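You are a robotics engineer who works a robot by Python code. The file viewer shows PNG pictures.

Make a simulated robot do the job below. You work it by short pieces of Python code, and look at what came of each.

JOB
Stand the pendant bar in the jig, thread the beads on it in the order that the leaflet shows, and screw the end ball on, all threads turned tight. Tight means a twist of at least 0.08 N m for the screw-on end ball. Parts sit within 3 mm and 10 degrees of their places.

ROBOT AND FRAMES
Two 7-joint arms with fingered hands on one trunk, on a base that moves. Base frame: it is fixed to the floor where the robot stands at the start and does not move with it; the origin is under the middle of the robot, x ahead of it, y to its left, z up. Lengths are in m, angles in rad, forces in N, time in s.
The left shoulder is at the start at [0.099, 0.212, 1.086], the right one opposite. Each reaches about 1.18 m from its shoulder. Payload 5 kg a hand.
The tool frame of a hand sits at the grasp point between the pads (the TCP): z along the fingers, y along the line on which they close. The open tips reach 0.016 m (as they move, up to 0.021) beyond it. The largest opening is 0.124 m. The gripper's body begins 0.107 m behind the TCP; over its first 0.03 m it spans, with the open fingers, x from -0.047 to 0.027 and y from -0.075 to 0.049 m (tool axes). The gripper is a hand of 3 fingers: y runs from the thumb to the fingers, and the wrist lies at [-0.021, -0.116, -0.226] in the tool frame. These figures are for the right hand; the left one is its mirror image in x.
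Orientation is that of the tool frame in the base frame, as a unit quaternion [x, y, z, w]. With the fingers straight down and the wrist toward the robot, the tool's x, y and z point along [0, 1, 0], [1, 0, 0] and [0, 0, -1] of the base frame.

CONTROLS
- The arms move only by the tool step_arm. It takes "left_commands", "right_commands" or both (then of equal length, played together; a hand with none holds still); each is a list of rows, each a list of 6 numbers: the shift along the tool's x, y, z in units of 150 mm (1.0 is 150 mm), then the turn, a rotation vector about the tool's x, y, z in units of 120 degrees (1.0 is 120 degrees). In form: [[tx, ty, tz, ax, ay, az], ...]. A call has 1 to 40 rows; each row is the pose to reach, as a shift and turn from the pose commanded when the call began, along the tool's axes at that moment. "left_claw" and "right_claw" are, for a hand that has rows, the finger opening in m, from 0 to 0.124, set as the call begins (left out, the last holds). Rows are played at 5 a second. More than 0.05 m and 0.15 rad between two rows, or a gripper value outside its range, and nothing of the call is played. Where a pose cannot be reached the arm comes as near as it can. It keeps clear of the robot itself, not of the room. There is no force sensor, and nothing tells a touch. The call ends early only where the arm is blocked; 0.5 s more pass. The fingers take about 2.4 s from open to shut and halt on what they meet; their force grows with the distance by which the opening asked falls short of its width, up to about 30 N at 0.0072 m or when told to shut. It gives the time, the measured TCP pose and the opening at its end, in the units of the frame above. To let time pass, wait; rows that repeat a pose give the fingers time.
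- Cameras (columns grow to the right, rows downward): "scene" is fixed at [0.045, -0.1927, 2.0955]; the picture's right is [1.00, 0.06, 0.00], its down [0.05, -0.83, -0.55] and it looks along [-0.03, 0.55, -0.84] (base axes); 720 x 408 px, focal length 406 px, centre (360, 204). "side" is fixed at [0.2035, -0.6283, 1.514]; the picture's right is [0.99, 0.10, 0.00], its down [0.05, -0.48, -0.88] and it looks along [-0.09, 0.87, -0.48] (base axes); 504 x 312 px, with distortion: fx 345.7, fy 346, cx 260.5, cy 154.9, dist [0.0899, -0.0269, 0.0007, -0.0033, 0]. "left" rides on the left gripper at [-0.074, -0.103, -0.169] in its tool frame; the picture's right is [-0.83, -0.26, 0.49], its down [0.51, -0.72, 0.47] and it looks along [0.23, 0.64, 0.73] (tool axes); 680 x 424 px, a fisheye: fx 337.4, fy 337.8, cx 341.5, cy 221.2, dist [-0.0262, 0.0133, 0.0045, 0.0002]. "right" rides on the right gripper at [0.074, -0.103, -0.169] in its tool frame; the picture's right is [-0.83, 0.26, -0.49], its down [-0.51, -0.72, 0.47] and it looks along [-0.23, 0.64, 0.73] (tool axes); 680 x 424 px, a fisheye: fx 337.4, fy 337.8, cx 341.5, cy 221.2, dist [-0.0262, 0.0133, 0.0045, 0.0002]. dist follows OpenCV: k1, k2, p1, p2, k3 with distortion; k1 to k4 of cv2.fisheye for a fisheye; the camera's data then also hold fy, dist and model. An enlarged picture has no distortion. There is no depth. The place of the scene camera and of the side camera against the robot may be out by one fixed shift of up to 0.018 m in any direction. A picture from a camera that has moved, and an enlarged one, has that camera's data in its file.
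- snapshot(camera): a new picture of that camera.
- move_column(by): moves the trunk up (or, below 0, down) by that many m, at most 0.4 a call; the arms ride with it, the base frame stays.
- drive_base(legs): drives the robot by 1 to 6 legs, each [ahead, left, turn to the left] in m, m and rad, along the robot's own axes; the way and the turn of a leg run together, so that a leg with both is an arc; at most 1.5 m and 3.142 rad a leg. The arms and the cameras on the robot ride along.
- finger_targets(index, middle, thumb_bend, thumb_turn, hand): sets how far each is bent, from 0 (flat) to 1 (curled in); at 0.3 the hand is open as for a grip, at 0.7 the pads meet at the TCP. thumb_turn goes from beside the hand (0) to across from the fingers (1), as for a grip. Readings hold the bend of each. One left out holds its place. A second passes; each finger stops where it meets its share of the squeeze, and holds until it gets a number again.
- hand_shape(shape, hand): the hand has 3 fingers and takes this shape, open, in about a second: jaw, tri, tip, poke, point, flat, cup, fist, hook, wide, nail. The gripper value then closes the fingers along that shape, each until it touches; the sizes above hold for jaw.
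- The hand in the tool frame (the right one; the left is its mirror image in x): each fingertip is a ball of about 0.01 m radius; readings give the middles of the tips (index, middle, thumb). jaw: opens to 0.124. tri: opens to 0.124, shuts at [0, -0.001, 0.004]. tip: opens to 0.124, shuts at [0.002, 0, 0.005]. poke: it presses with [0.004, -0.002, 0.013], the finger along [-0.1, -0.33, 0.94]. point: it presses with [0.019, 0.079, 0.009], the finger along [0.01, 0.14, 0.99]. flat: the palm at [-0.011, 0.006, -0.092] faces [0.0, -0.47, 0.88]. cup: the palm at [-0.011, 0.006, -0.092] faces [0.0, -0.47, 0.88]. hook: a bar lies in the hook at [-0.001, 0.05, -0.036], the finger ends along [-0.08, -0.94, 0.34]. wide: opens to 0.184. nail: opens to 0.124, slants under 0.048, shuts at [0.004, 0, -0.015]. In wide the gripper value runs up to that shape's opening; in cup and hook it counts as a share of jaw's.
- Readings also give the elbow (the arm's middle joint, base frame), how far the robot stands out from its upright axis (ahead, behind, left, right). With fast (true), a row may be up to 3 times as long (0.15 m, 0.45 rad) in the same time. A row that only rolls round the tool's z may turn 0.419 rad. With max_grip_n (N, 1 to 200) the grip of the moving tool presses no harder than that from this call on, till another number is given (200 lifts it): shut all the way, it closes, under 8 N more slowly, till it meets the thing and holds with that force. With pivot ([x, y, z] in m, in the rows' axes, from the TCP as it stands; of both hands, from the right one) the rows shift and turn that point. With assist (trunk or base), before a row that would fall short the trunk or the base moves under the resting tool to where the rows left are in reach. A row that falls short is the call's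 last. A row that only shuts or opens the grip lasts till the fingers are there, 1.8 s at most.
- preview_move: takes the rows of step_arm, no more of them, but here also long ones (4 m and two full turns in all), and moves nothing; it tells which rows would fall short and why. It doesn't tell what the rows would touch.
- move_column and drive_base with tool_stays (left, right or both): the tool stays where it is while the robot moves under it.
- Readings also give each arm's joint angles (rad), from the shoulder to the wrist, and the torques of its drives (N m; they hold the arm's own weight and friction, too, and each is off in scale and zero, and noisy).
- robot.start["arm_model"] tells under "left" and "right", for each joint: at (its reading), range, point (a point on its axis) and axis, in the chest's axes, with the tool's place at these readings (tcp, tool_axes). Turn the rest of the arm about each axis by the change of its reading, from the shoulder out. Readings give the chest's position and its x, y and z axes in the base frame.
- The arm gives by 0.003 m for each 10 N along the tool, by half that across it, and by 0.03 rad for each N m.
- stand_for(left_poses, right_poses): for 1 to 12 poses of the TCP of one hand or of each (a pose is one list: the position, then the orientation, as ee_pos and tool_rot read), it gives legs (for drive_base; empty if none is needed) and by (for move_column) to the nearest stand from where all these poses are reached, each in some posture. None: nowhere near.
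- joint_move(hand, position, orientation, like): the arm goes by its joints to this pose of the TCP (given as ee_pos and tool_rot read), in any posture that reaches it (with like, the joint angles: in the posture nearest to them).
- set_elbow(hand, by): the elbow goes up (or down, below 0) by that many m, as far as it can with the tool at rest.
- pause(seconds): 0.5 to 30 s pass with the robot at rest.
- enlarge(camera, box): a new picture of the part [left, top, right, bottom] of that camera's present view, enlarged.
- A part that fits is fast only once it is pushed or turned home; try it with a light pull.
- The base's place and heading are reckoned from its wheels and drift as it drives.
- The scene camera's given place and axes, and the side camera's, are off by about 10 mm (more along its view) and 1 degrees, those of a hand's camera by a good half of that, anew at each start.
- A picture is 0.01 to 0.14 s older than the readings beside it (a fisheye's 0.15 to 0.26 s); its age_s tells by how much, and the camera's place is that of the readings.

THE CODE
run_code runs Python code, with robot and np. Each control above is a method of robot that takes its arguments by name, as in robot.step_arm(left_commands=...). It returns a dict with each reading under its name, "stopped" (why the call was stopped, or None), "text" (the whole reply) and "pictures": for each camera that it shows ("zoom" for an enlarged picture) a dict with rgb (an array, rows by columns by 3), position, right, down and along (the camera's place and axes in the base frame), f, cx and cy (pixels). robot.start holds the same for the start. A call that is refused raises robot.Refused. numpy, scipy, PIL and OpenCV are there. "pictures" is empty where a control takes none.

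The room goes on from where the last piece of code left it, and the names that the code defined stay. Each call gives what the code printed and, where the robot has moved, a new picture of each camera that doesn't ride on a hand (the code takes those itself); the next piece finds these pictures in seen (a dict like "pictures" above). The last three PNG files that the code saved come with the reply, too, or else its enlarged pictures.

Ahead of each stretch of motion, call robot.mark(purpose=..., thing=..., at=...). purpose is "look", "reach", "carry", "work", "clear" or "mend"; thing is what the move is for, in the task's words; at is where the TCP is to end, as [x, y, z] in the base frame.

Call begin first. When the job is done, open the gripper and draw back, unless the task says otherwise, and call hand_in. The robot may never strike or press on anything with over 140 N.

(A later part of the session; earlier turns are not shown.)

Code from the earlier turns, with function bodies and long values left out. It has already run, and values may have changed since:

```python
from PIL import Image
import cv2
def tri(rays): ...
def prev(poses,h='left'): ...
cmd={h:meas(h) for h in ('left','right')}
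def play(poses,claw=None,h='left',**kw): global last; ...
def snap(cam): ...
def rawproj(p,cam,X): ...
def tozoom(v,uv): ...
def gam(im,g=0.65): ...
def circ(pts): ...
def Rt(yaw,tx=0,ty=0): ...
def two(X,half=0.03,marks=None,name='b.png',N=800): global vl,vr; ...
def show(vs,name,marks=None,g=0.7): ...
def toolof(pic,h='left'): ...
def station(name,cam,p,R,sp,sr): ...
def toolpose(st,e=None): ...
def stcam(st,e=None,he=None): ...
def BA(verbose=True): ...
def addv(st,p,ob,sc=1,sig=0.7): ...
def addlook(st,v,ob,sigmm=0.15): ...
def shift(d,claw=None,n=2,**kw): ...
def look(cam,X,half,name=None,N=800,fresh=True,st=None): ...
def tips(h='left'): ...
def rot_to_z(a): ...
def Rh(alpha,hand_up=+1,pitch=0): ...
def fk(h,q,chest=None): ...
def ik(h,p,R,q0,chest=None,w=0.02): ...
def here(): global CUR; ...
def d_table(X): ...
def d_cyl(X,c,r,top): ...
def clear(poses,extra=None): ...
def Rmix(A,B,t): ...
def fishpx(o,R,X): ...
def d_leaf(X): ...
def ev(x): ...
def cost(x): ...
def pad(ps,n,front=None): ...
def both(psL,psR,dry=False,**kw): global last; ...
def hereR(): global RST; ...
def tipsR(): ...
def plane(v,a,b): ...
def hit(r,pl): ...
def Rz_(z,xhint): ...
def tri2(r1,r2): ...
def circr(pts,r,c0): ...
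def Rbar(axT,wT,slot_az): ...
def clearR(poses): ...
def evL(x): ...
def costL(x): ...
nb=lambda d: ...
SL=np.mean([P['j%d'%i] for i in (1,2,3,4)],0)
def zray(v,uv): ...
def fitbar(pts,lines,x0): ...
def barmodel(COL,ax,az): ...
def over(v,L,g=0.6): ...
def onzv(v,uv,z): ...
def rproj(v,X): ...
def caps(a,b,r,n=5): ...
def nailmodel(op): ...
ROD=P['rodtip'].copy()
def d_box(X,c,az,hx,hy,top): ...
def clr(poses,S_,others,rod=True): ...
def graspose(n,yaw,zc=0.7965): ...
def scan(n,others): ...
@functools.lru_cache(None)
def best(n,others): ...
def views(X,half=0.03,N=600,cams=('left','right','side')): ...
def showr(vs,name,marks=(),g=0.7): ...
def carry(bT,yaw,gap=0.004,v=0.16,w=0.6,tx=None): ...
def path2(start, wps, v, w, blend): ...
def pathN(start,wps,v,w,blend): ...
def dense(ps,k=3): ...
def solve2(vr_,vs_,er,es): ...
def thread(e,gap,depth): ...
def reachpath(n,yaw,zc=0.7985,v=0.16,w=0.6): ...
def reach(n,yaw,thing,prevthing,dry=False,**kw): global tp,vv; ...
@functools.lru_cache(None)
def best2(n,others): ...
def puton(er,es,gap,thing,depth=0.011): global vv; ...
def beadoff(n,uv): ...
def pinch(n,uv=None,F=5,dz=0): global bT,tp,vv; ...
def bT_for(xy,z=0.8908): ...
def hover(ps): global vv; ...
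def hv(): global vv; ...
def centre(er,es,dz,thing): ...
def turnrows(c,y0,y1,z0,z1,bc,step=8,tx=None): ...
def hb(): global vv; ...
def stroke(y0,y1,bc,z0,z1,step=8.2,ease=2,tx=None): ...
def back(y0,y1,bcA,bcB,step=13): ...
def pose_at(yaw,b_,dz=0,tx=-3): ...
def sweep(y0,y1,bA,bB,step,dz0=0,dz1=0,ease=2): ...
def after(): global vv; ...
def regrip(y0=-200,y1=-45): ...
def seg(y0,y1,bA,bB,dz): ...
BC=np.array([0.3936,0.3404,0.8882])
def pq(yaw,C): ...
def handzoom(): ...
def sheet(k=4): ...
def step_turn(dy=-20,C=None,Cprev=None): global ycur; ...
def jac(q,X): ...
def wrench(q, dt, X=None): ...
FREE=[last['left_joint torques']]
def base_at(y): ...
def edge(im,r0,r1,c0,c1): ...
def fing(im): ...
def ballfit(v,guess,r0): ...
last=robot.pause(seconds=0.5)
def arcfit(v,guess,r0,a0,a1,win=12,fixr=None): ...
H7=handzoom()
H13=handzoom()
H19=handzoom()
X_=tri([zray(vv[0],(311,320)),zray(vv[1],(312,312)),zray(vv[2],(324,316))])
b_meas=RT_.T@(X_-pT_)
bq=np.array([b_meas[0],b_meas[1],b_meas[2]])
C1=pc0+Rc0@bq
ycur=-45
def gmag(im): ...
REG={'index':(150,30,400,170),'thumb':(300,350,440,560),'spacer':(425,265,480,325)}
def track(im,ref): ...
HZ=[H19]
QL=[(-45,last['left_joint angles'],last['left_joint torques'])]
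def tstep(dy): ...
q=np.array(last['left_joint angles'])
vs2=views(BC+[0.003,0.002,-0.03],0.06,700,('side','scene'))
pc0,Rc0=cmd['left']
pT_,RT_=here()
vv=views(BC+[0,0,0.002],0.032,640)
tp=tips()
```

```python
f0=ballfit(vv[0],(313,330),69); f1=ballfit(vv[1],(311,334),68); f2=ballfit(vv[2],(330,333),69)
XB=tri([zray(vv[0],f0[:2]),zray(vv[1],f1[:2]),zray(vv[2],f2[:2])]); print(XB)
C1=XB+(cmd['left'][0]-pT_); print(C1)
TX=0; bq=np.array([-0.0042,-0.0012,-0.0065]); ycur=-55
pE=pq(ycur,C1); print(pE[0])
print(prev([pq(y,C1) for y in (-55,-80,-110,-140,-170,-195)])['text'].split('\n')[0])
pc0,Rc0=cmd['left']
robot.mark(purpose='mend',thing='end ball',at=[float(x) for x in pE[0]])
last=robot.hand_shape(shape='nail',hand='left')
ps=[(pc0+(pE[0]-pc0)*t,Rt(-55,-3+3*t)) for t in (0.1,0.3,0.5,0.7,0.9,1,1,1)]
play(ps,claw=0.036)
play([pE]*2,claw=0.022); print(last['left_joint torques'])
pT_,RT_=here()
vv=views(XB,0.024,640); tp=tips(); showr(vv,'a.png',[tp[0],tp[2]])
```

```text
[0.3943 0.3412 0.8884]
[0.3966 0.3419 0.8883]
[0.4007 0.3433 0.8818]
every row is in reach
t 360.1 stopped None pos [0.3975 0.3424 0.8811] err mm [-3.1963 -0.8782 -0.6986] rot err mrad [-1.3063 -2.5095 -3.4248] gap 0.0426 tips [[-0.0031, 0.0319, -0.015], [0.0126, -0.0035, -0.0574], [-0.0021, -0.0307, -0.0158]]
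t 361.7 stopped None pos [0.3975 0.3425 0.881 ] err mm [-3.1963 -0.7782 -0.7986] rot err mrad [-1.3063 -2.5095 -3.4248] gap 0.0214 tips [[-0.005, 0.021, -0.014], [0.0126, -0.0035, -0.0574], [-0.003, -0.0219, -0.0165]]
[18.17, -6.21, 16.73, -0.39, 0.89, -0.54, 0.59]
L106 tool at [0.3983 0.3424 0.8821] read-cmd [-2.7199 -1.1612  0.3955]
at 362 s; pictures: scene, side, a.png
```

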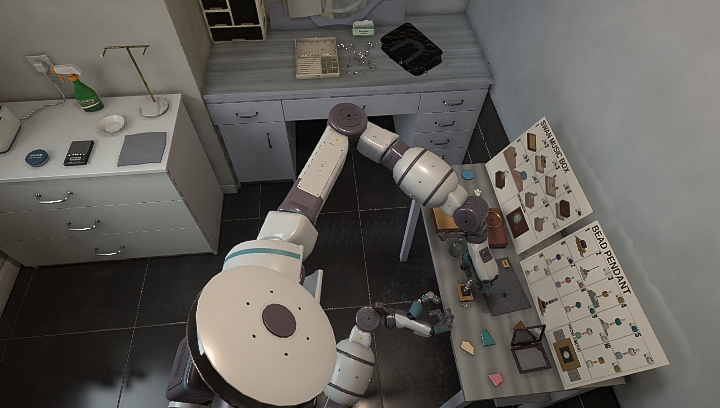

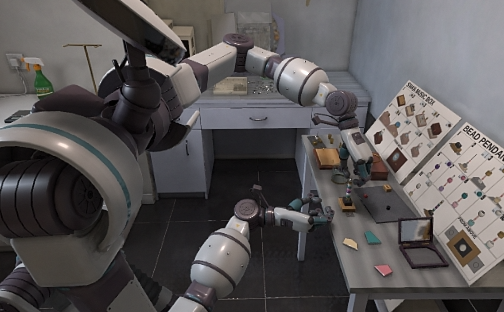

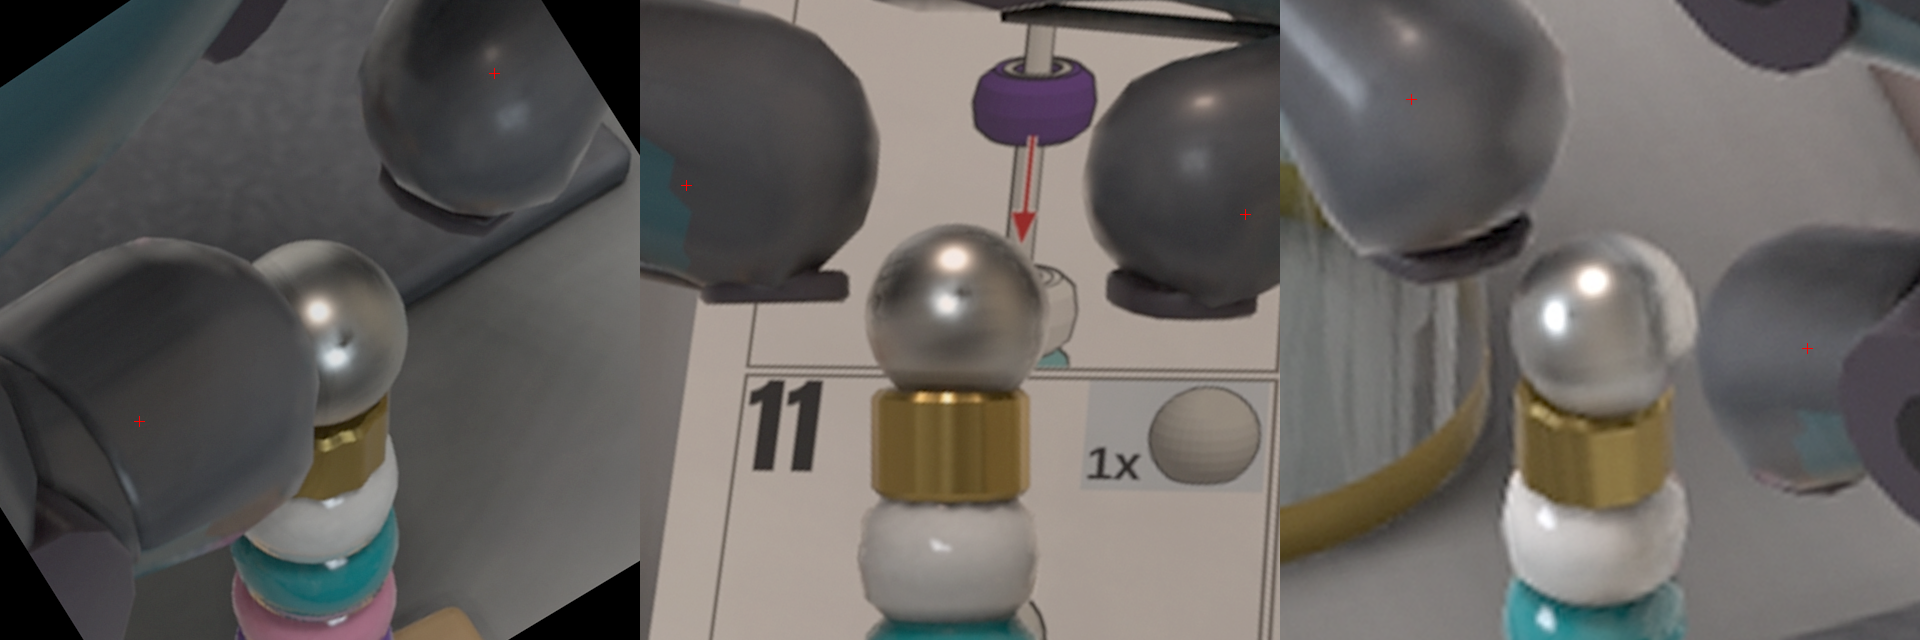

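```python
bq=np.array([-0.0042,-0.0012,-0.0087]); pE=pq(ycur,C1)
robot.mark(purpose='reach',thing='end ball',at=[float(x) for x in pE[0]])
play([pE]*4); print(last['left_joint torques']); F55=[last['left_joint torques']]
pT_,RT_=here()
vv=views(XB,0.024,640); tp=tips(); showr(vv,'a.png',[tp[0],tp[2]])
v6=views(XB+[0,0,0.002],0.02,900,('scene','side')); showr(v6,'b.png',[],g=0.55)
```

```text
t 362.6 stopped None pos [0.4004 0.3417 0.8811] err mm [-0.2963 -1.5782  1.5014] rot err mrad [-1.3063 -2.5095 -3.4248] gap 0.0215 tips [[-0.005, 0.021, -0.014], [0.0126, -0.0035, -0.0574], [-0.003, -0.0219, -0.0165]]
[18.48, -5.73, 16.55, -0.4, 0.78, -0.6, 0.58]
L107 tool at [0.399  0.342  0.8803] read-cmd [-1.3924 -2.1535  1.1198]
at 363 s; pictures: scene, side, a.png, b.png
```

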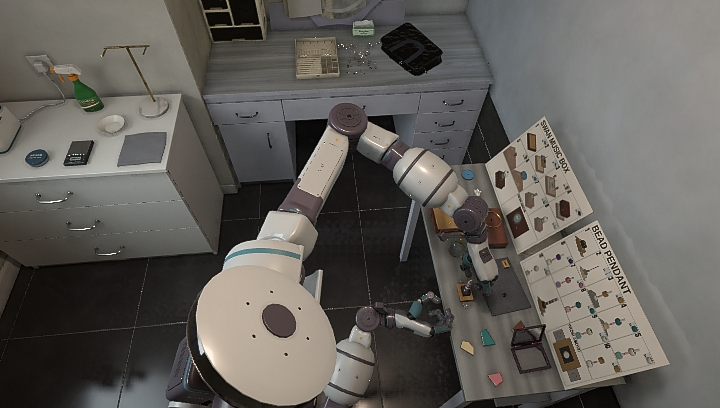

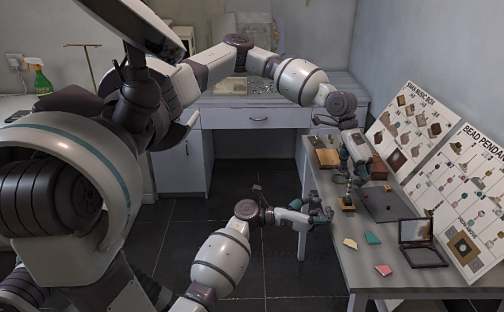

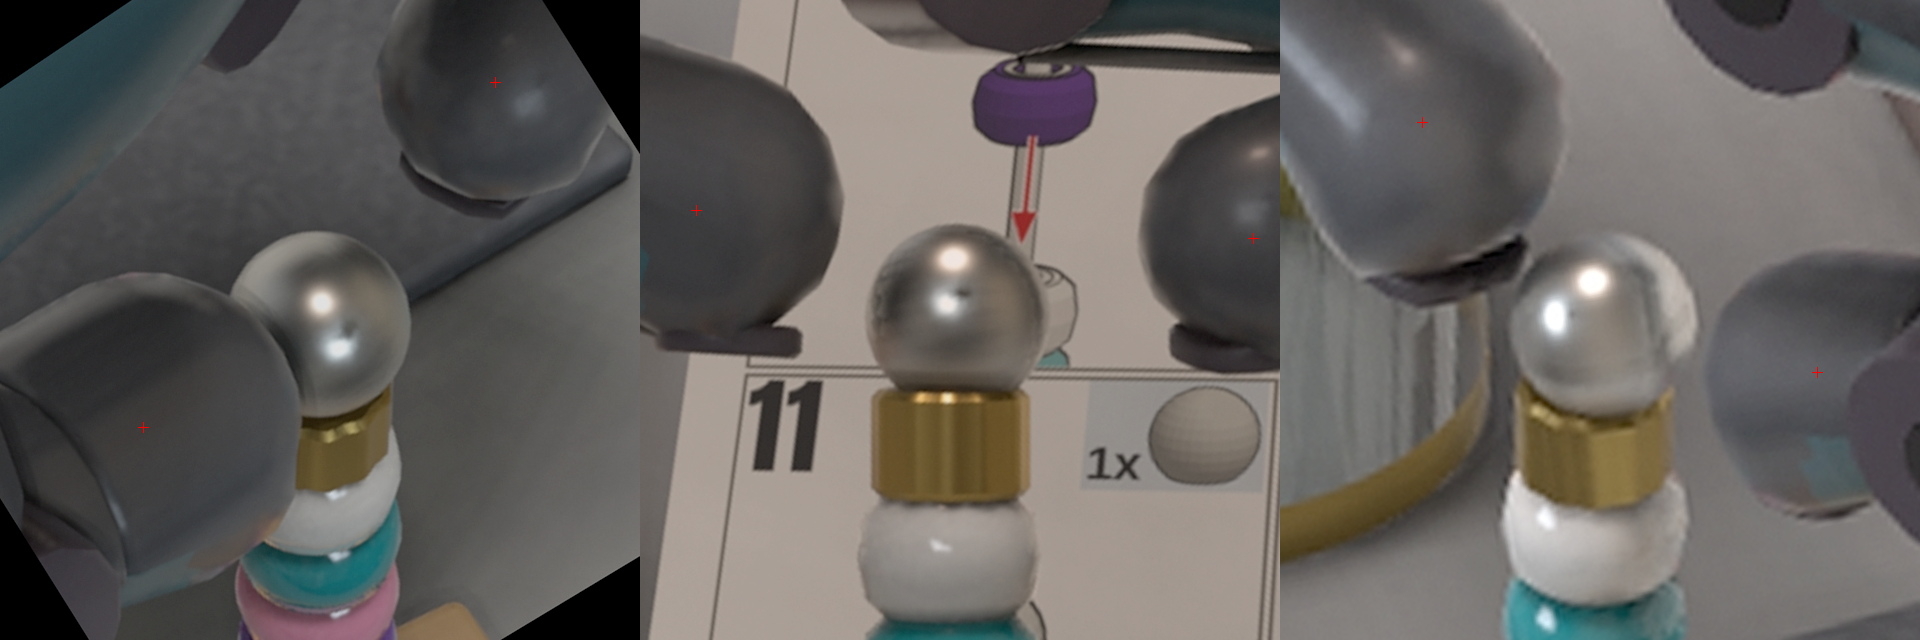

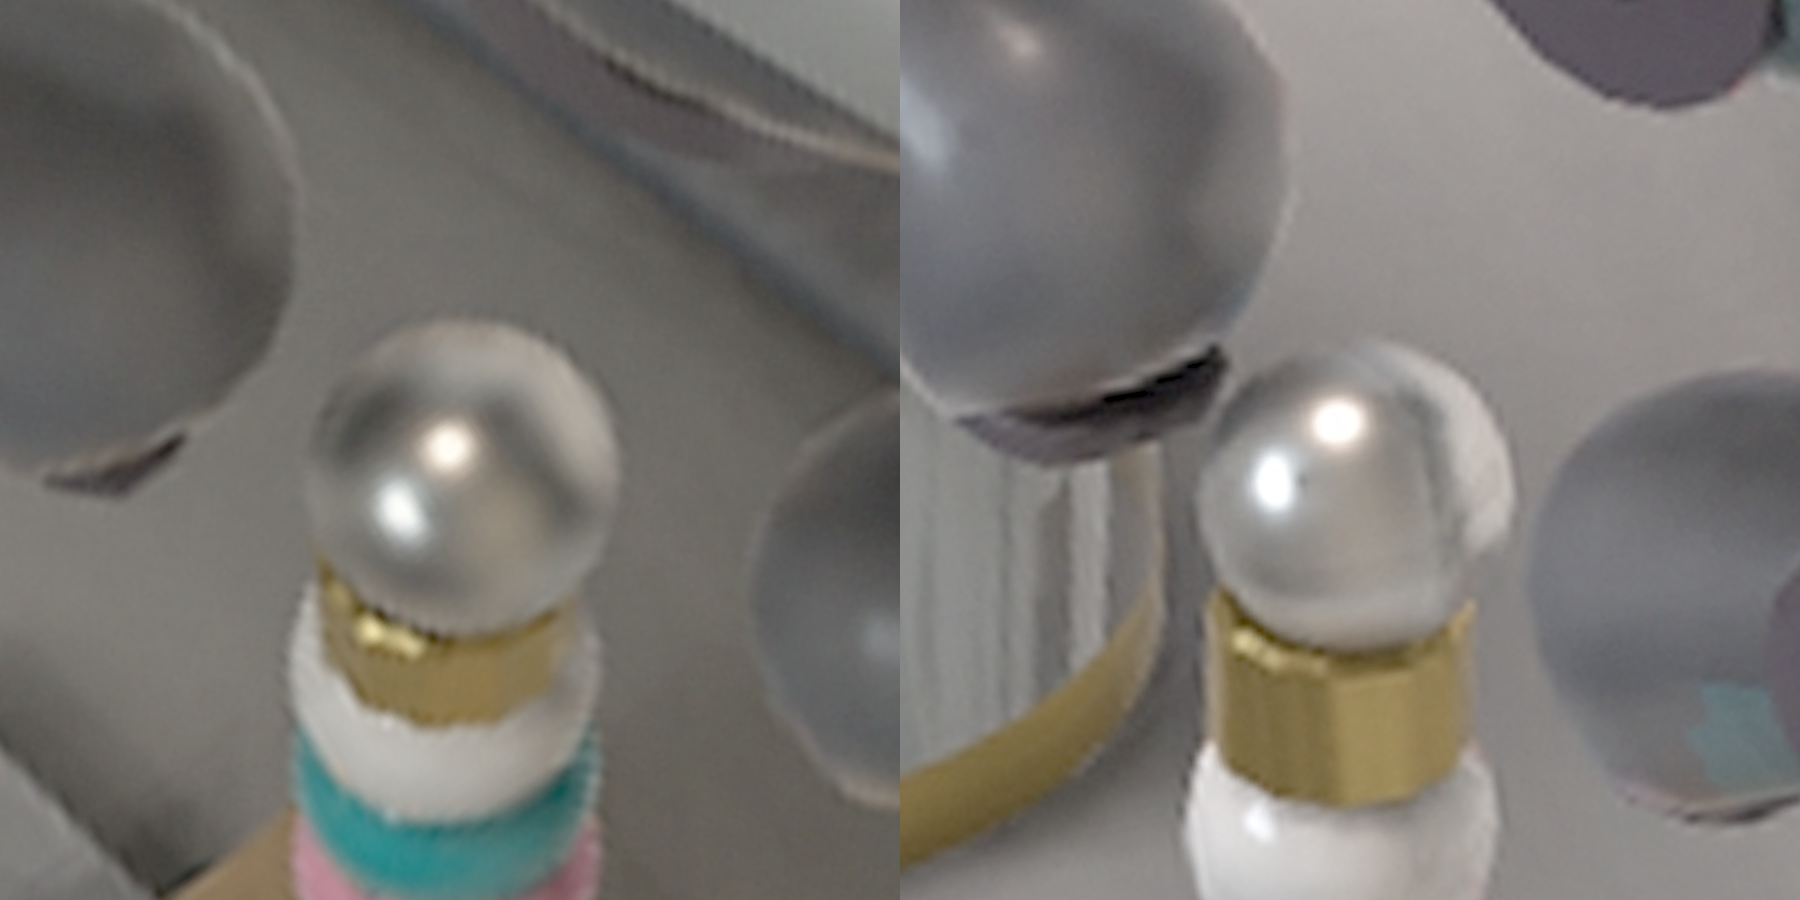

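```python
bq=np.array([-0.0042,-0.0012,-0.0093]); pE=pq(ycur,C1)
robot.mark(purpose='work',thing='end ball',at=[float(x) for x in pE[0]])
play([pE]*8,claw=0.0,max_grip_n=4); print(last['left_joint torques'],last['left_bend'])
pT_,RT_=here()
vv=views(XB,0.020,640); tp=tips(); showr(vv,'a.png',[])
v6=views(XB+[0,0,0.002],0.016,900,('right','scene')); showr(v6,'b.png',[],g=0.55)
```

```text
t 365.2 stopped None pos [0.3982 0.3424 0.8809] err mm [-2.4963 -0.8782  1.9014] rot err mrad [-1.3063 -2.5095 -3.4248] gap 0.0056 tips [[-0.0057, 0.0114, -0.0144], [0.013, -0.0041, -0.0662], [-0.003, -0.0164, -0.0168]]
[17.92, -5.72, 15.79, 0.04, 0.6, -0.44, 0.6] [0.74, 0.98, 0.5, 1.0]
L108 tool at [0.3985 0.3425 0.8801] read-cmd [-2.369  -1.0735  1.8033]
at 365 s; pictures: scene, side, a.png, b.png
```

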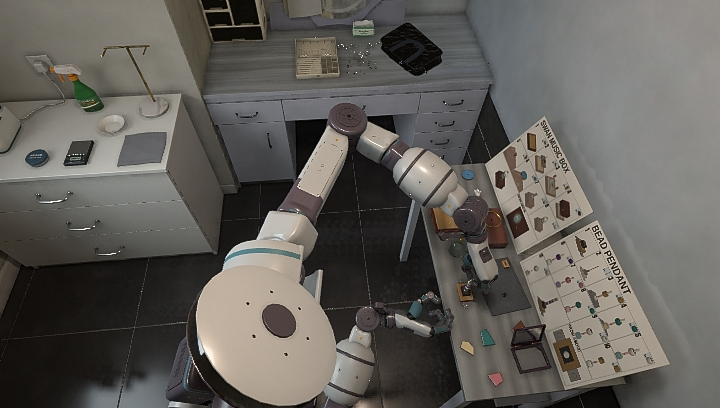

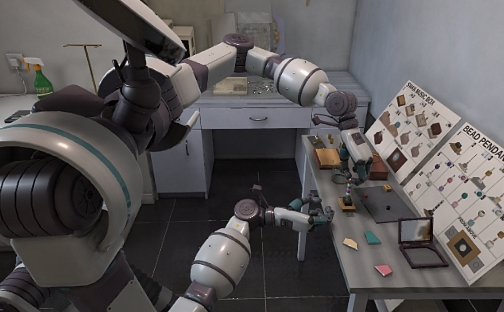

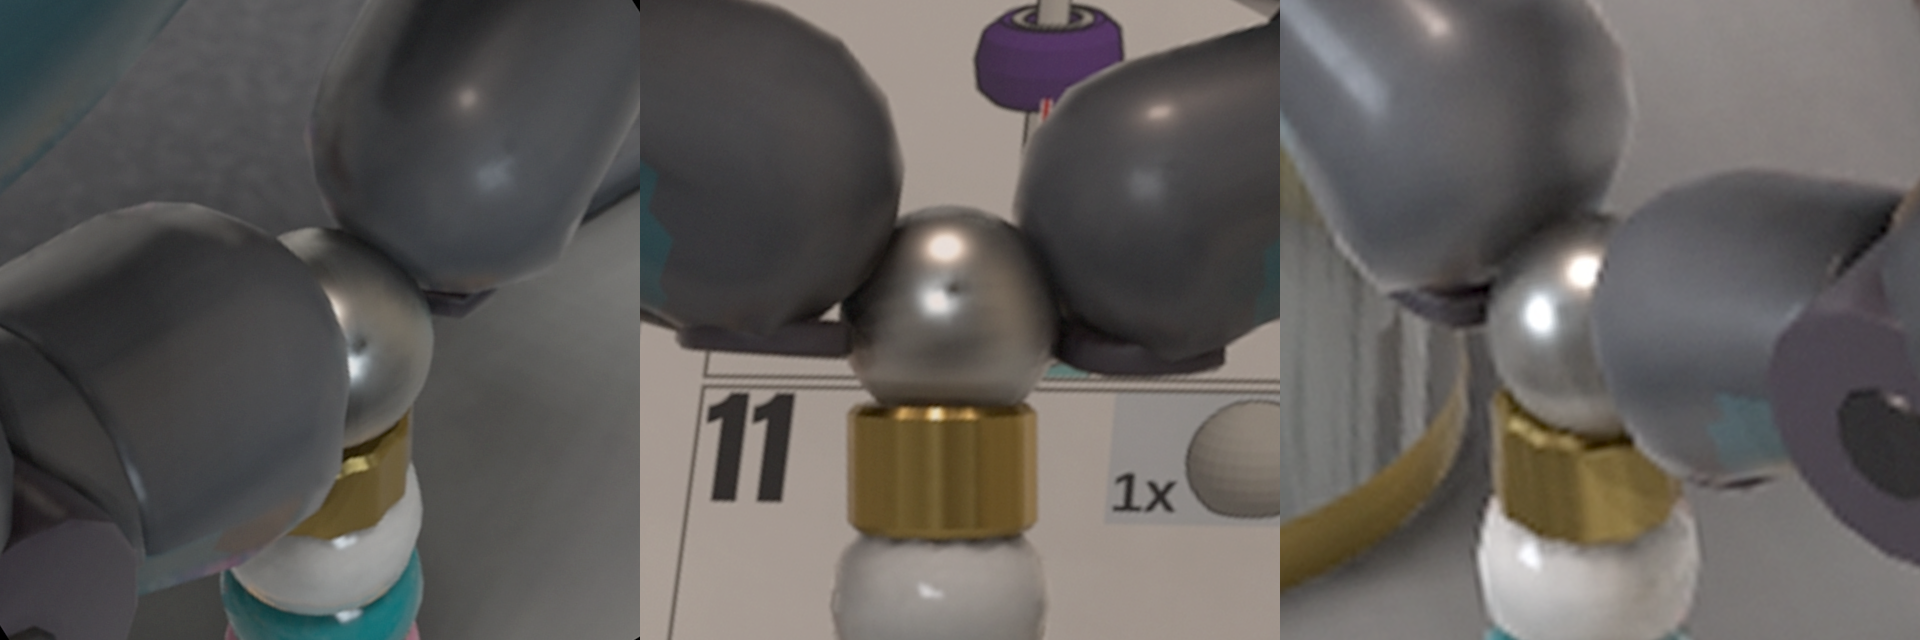

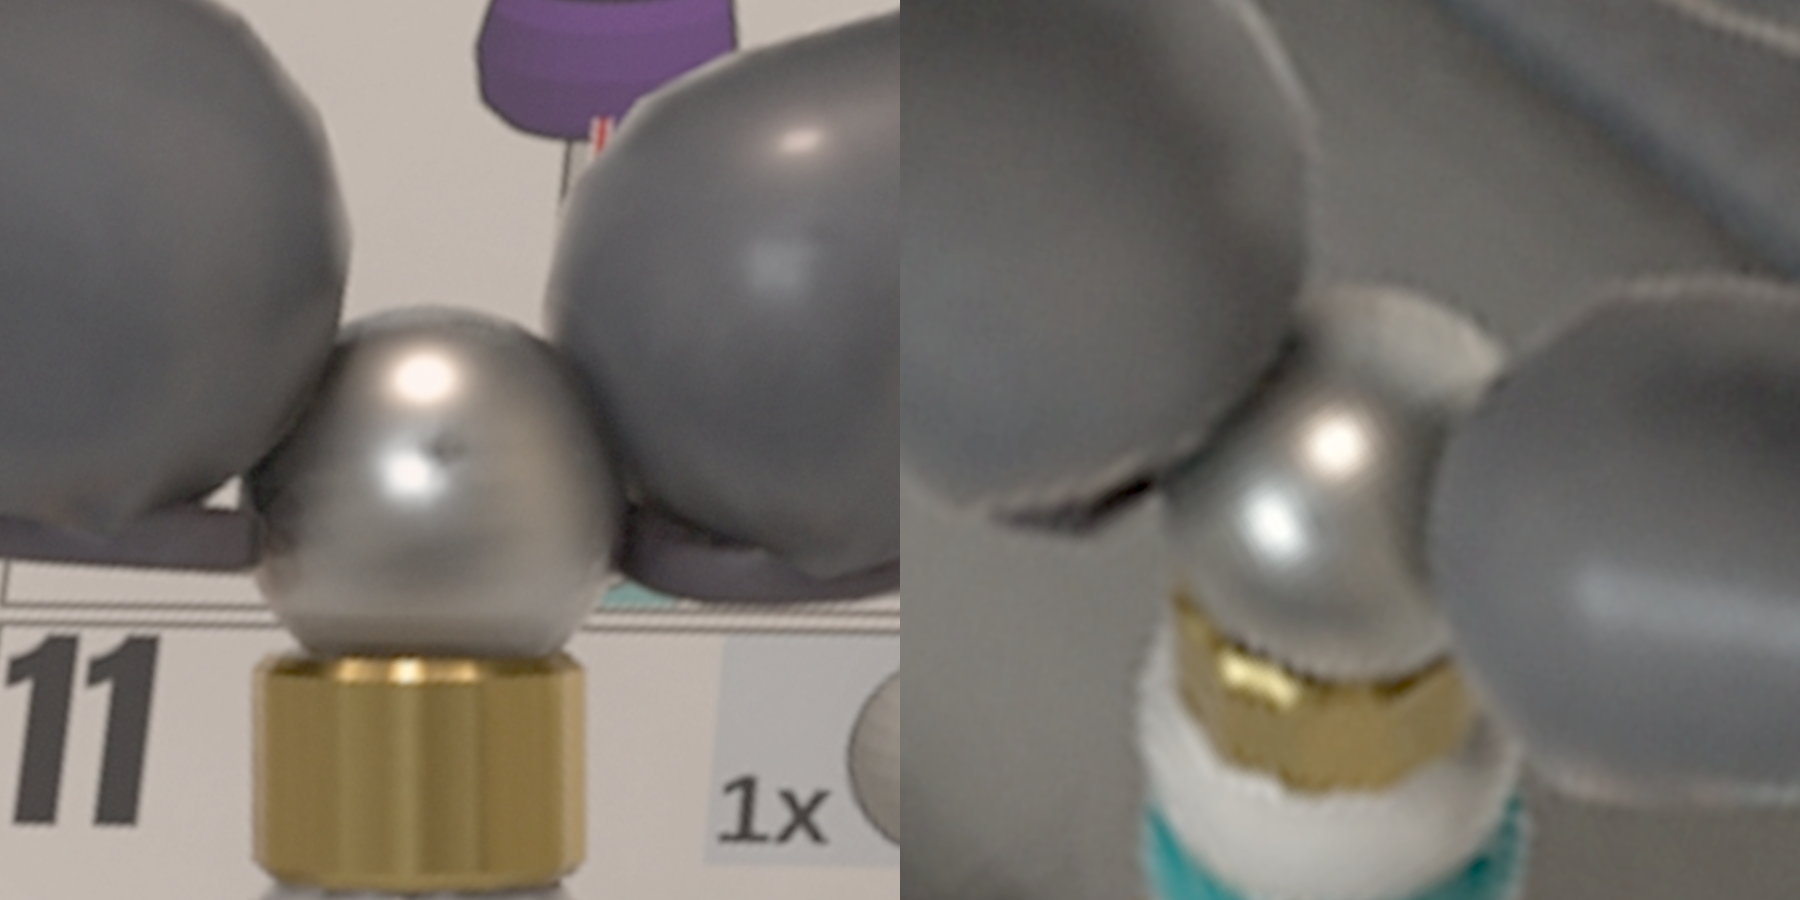

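```python
p_=snap('left'); o,R=stcam(CUR); q_=(XB-o)@R; r_=np.hypot(q_[0],q_[1]); th=np.arctan2(r_,q_[2]); uv=np.array([p_['f']*th*q_[0]/r_+p_['cx'],p_['f']*th*q_[1]/r_+p_['cy']])
BX=[int(uv[0]-45),int(uv[1]-40),int(uv[0]+35),int(uv[1]+40)]
H4=handzoom(); R4=v6[0]; F55.append(last['left_joint torques'])
play([pE]*5,claw=0.0,max_grip_n=14); print(last['left_joint torques'],last['left_bend'])
pT_,RT_=here()
v6=views(XB+[0,0,0.002],0.016,900,('right','scene')); showr(v6,'b.png',[],g=0.55)
H14=handzoom(); Image.fromarray(np.hstack([gam(H4,0.55),gam(H14,0.55)])).save('a.png')
```

```text
t 366.3 stopped None pos [0.3982 0.3425 0.8809] err mm [-2.4963 -0.7782  1.9014] rot err mrad [-1.3063 -2.5095 -3.4248] gap 0.005 tips [[-0.0057, 0.0114, -0.0144], [0.0133, -0.0033, -0.0707], [-0.0039, -0.0149, -0.016]]
[17.08, -5.44, 16.09, 0.02, 0.78, -0.45, 0.56] [0.74, 1.0, 0.5, 1.0]
L109 tool at [0.3985 0.3425 0.8801] read-cmd [-2.3564 -0.9826  1.8146]
at 366 s; pictures: scene, side, b.png, a.png
```

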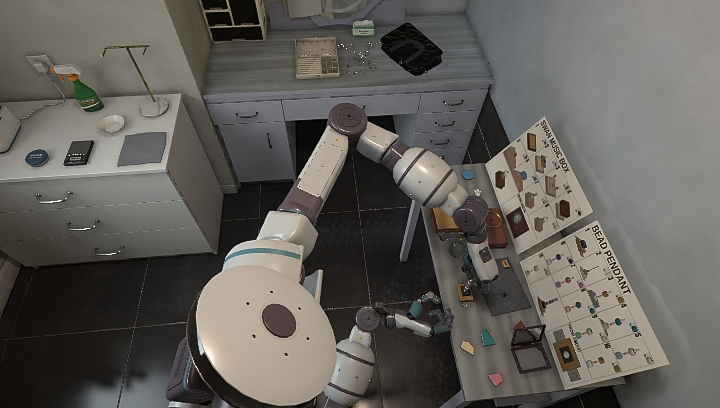

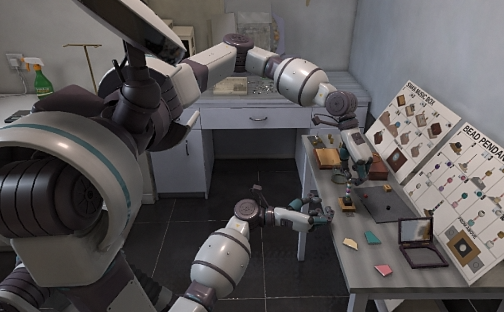

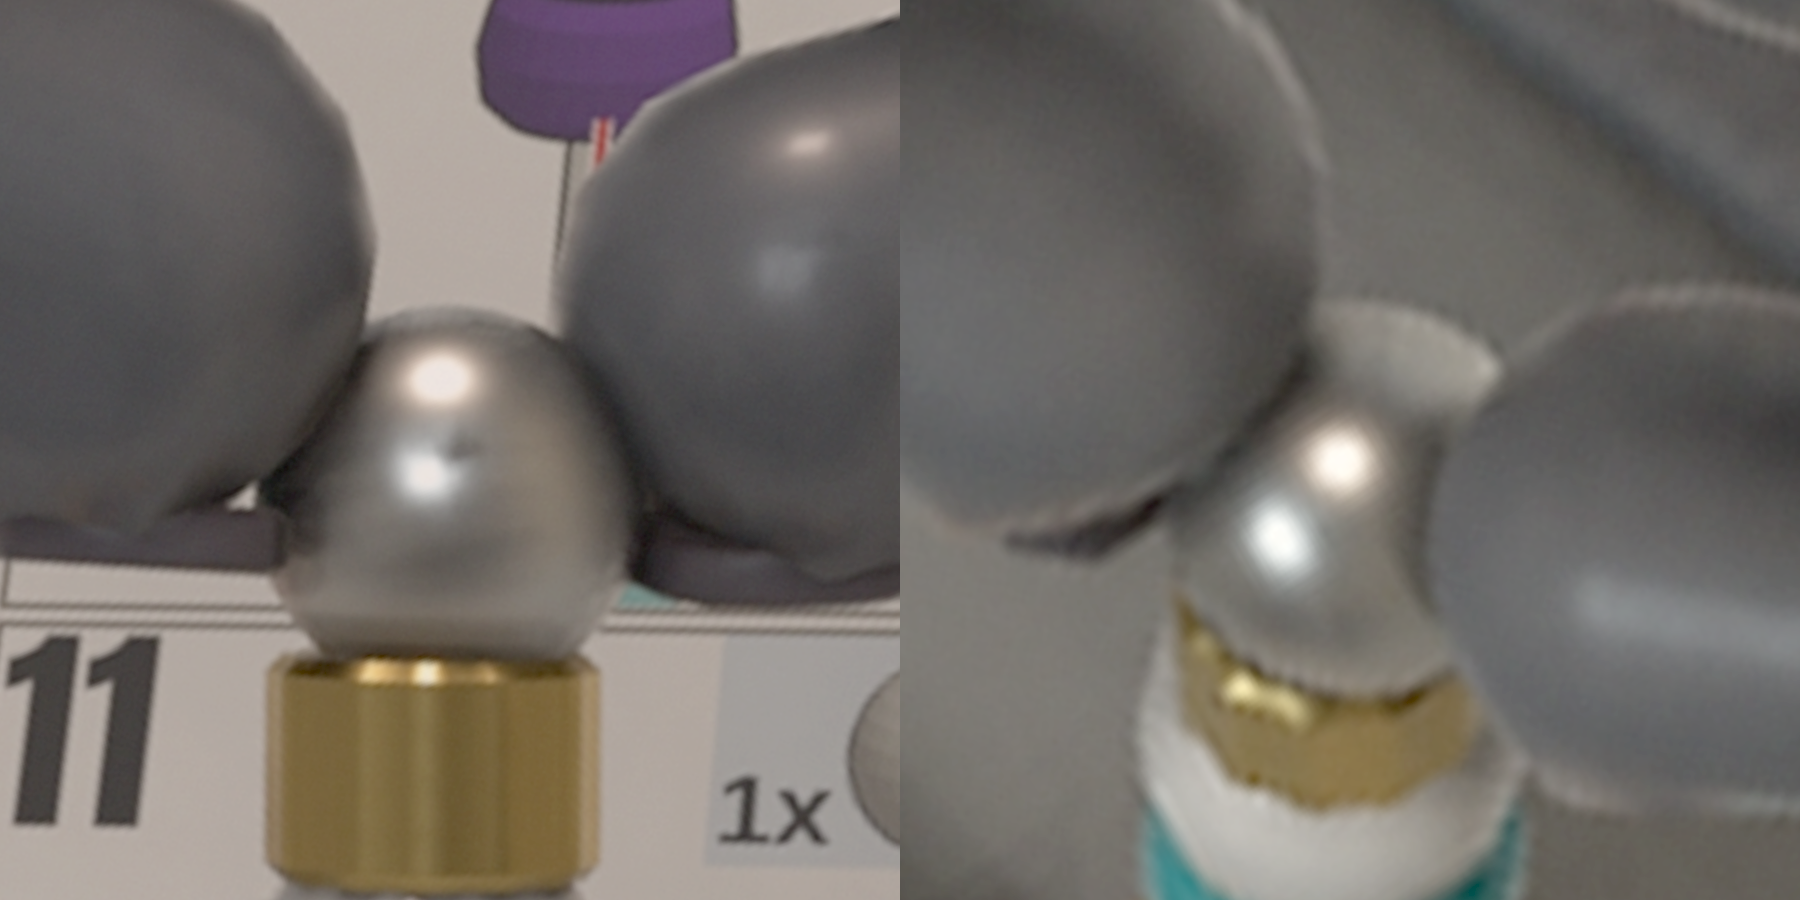

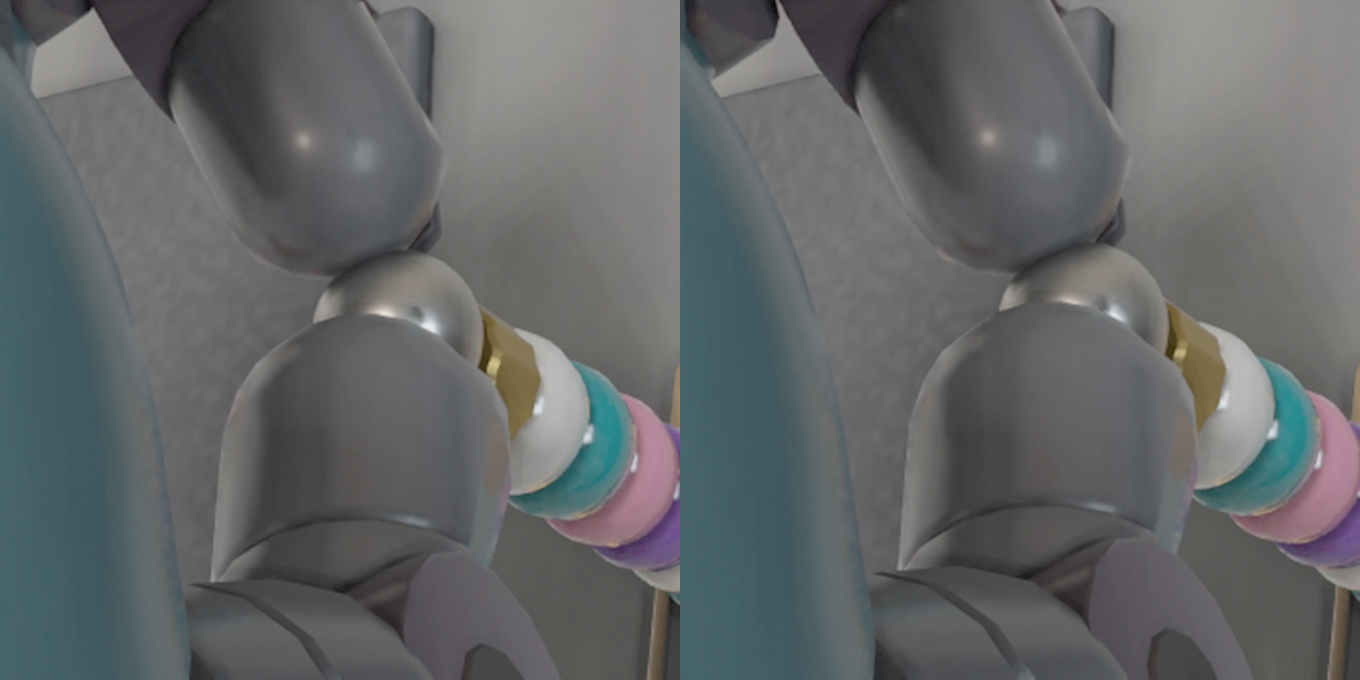

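```python
F55.append(last['left_joint torques'])
REG={'index':(150,40,460,230),'thumb':(190,400,470,600),'ball':(400,235,500,330)}
HZ=[H14]; TB=views(SL+[0,0,0.002],0.012,400,('side',)); RV=views(BC+[0,0,-0.004],0.018,400,('right',))
LOG=[(-55,last['left_joint torques'],last['left_fingertips'])]; QL=[(-55,last['left_joint angles'],last['left_joint torques'])]
HREF=H14
def tstep(dy,hold=0,step=8.2,**kw):
    global ycur
    n_=int(np.ceil(abs(dy)/step))
    play([pq(ycur+dy*(k+1)/n_,C1) for k in range(n_)]+[pq(ycur+dy,C1)]*hold,**kw); ycur+=dy
    LOG.append((ycur,last['left_joint torques'],last['left_fingertips'])); print('  ',LOG[-1][:2])
    HZ.append(handzoom()); TB.extend(views(SL+[0,0,0.002],0.012,400,('side',))); RV.extend(views(BC+[0,0,-0.004],0.018,400,('right',)))
    QL.append((ycur,last['left_joint angles'],last['left_joint torques'])); print('   shift px',track(HZ[-1],HREF))
print(track(H4,H14))
robot.mark(purpose='work',thing='end ball',at=[float(x) for x in pq(-71,C1)[0]])
tstep(-16); sheet(2)
```

```text
{'index': (-4.4, 5.0), 'thumb': (-6.6, 13.4), 'ball': (-5.7, 7.9)}
t 367.2 stopped None pos [0.4001 0.34   0.88  ] err mm [-0.8295 -2.0849  1.0014] rot err mrad [-1.6419 -2.3018 -4.2733] gap 0.0052 tips [[-0.0057, 0.0114, -0.0144], [0.0133, -0.0033, -0.0707], [-0.0036, -0.0157, -0.0171]]
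   (-71, [17.44, -4.51, 14.71, -0.32, 1.11, -0.03, 0.64])
   shift px {'index': (-0.2, -0.3), 'thumb': (2.0, -1.1), 'ball': (1.0, -2.4)}
at 367 s; pictures: scene, side, a.png
```

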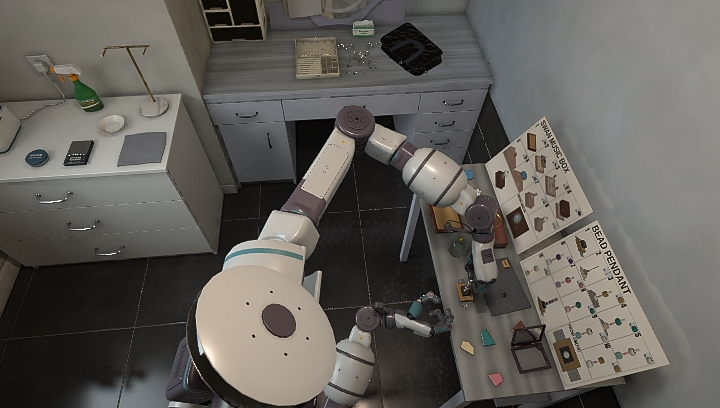

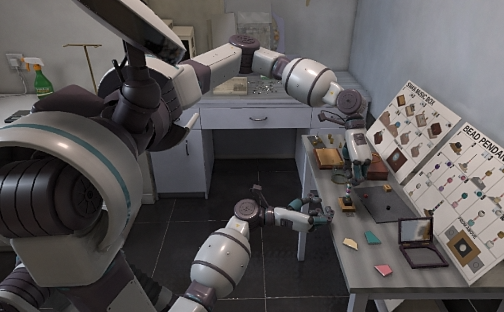

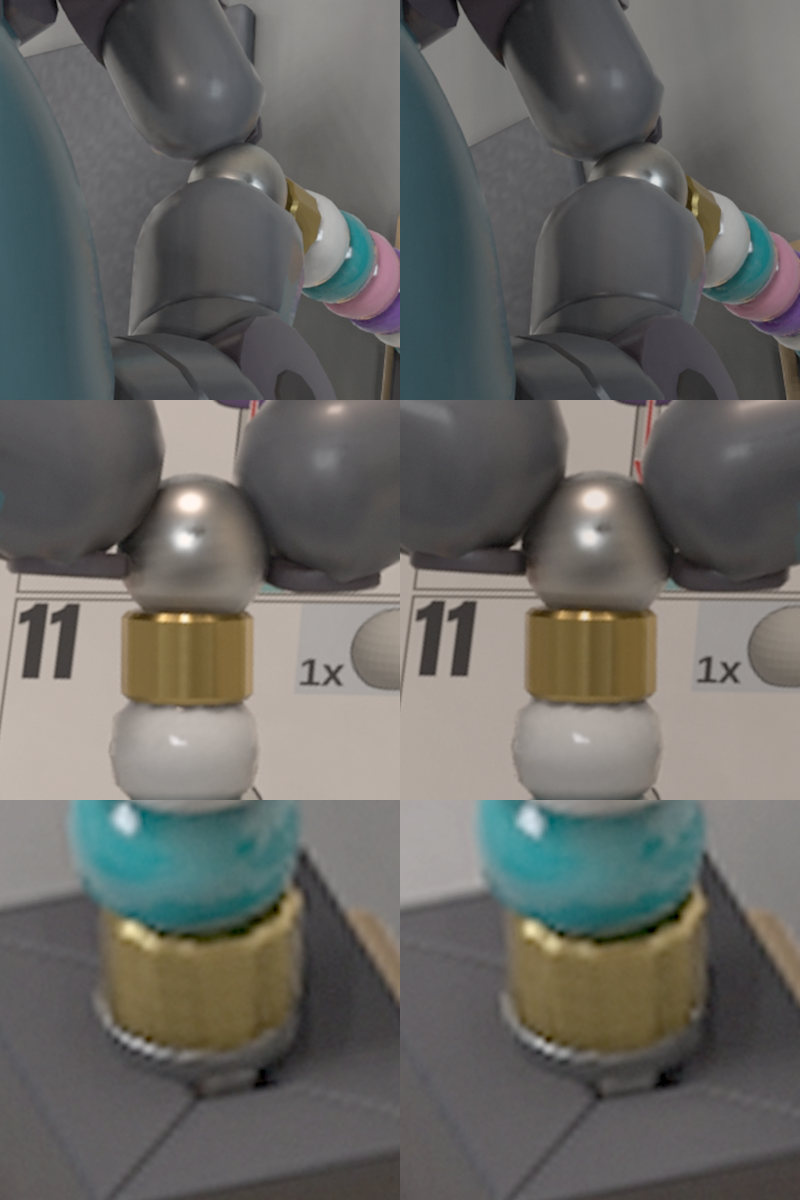

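```python
robot.mark(purpose='work',thing='end ball',at=[float(x) for x in pq(-103,C1)[0]])
tstep(-32); sheet(3)
```

```text
t 368.4 stopped None pos [0.4001 0.3389 0.8796] err mm [-0.29   -0.8381  0.6014] rot err mrad [-8.6318 -5.0582 -1.7136] gap 0.0059 tips [[-0.0054, 0.0111, -0.0139], [0.0133, -0.0033, -0.0707], [-0.0036, -0.0157, -0.0171]]
   (-103, [20.79, -3.77, 14.16, -1.39, 0.88, 0.29, 0.49])
   shift px {'index': (-1.8, -3.2), 'thumb': (-3.5, -2.3), 'ball': (-2.6, -8.2)}
at 368 s; pictures: scene, side, a.png
```

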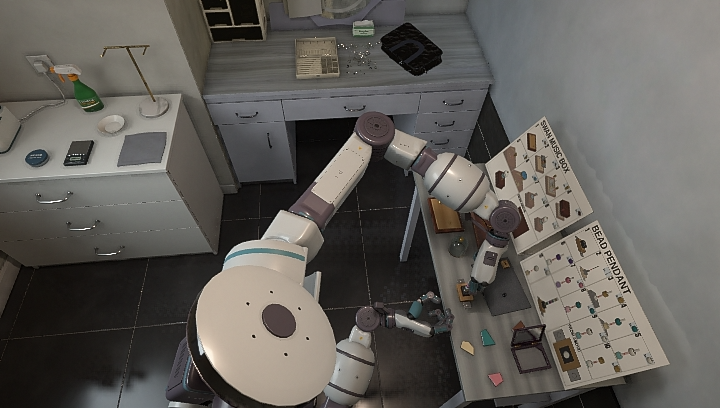

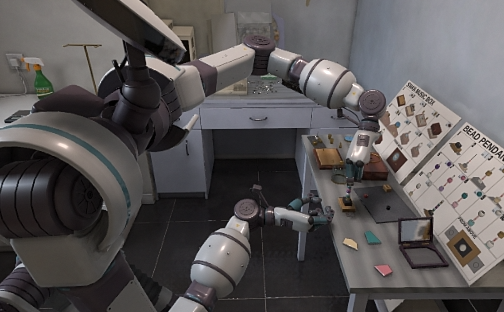

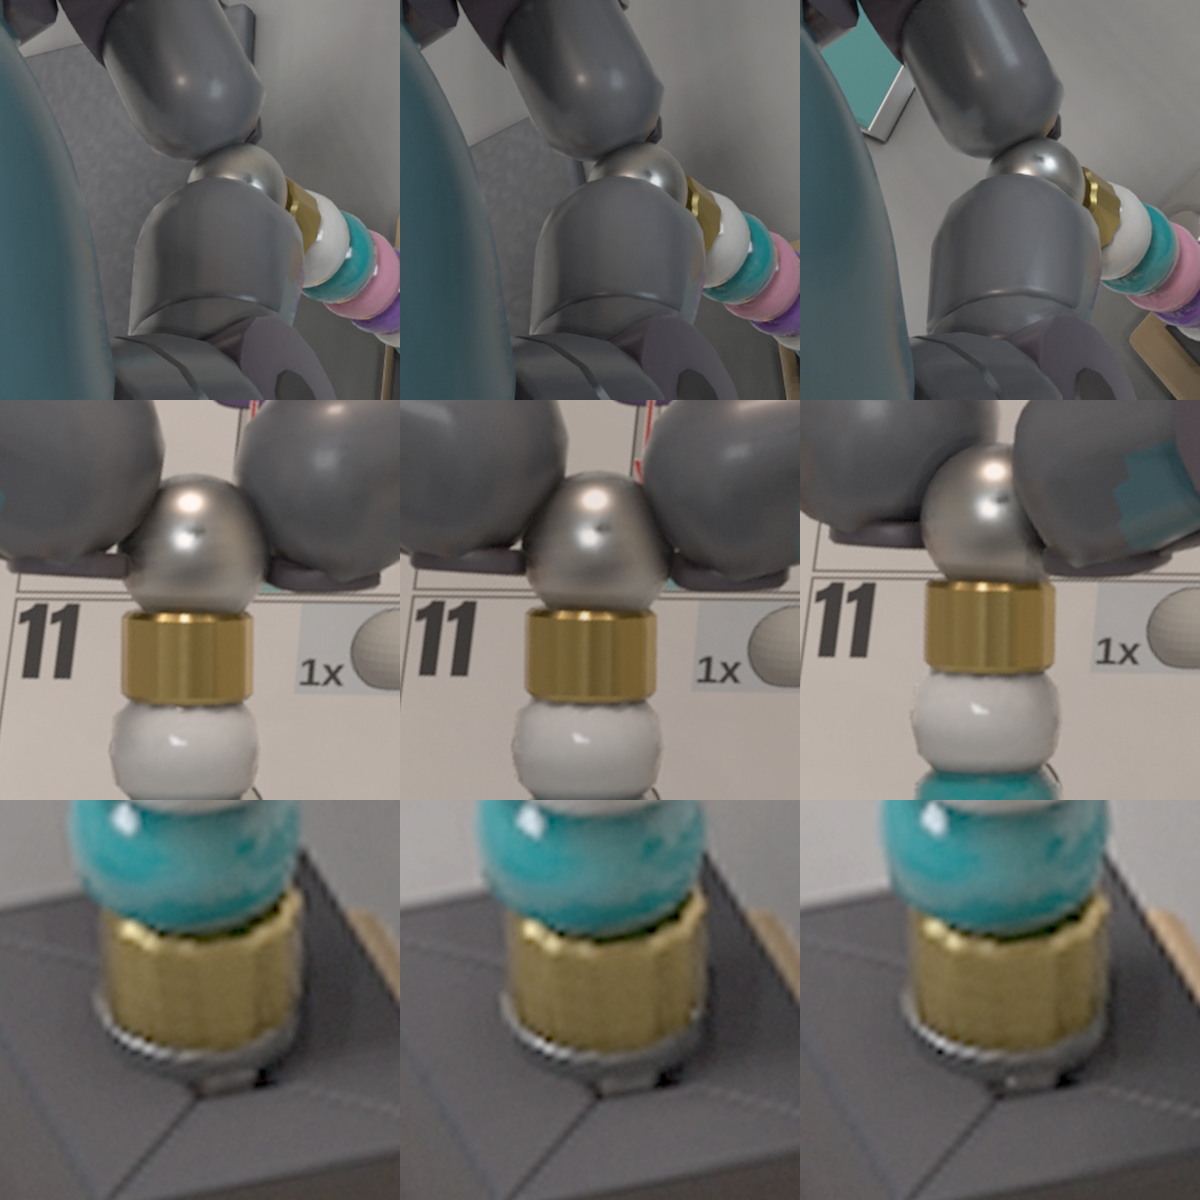

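```python
robot.mark(purpose='work',thing='end ball',at=[float(x) for x in pq(-143,C1)[0]])
tstep(-40,hold=1); sheet(3)
```

```text
t 370.1 stopped None pos [0.3968 0.3367 0.8785] err mm [-1.3369 -1.0757 -0.4986] rot err mrad [-0.903   7.1578 -2.2707] gap 0.006 tips [[-0.0058, 0.0109, -0.0154], [0.0133, -0.0033, -0.0707], [-0.0036, -0.0157, -0.0171]]
   (-143, [24.77, -1.88, 14.03, -1.37, 0.96, 0.83, 0.59])
   shift px {'index': (-2.6, -3.0), 'thumb': (-4.0, -2.7), 'ball': (-2.9, -10.0)}
at 370 s; pictures: scene, side, a.png
```

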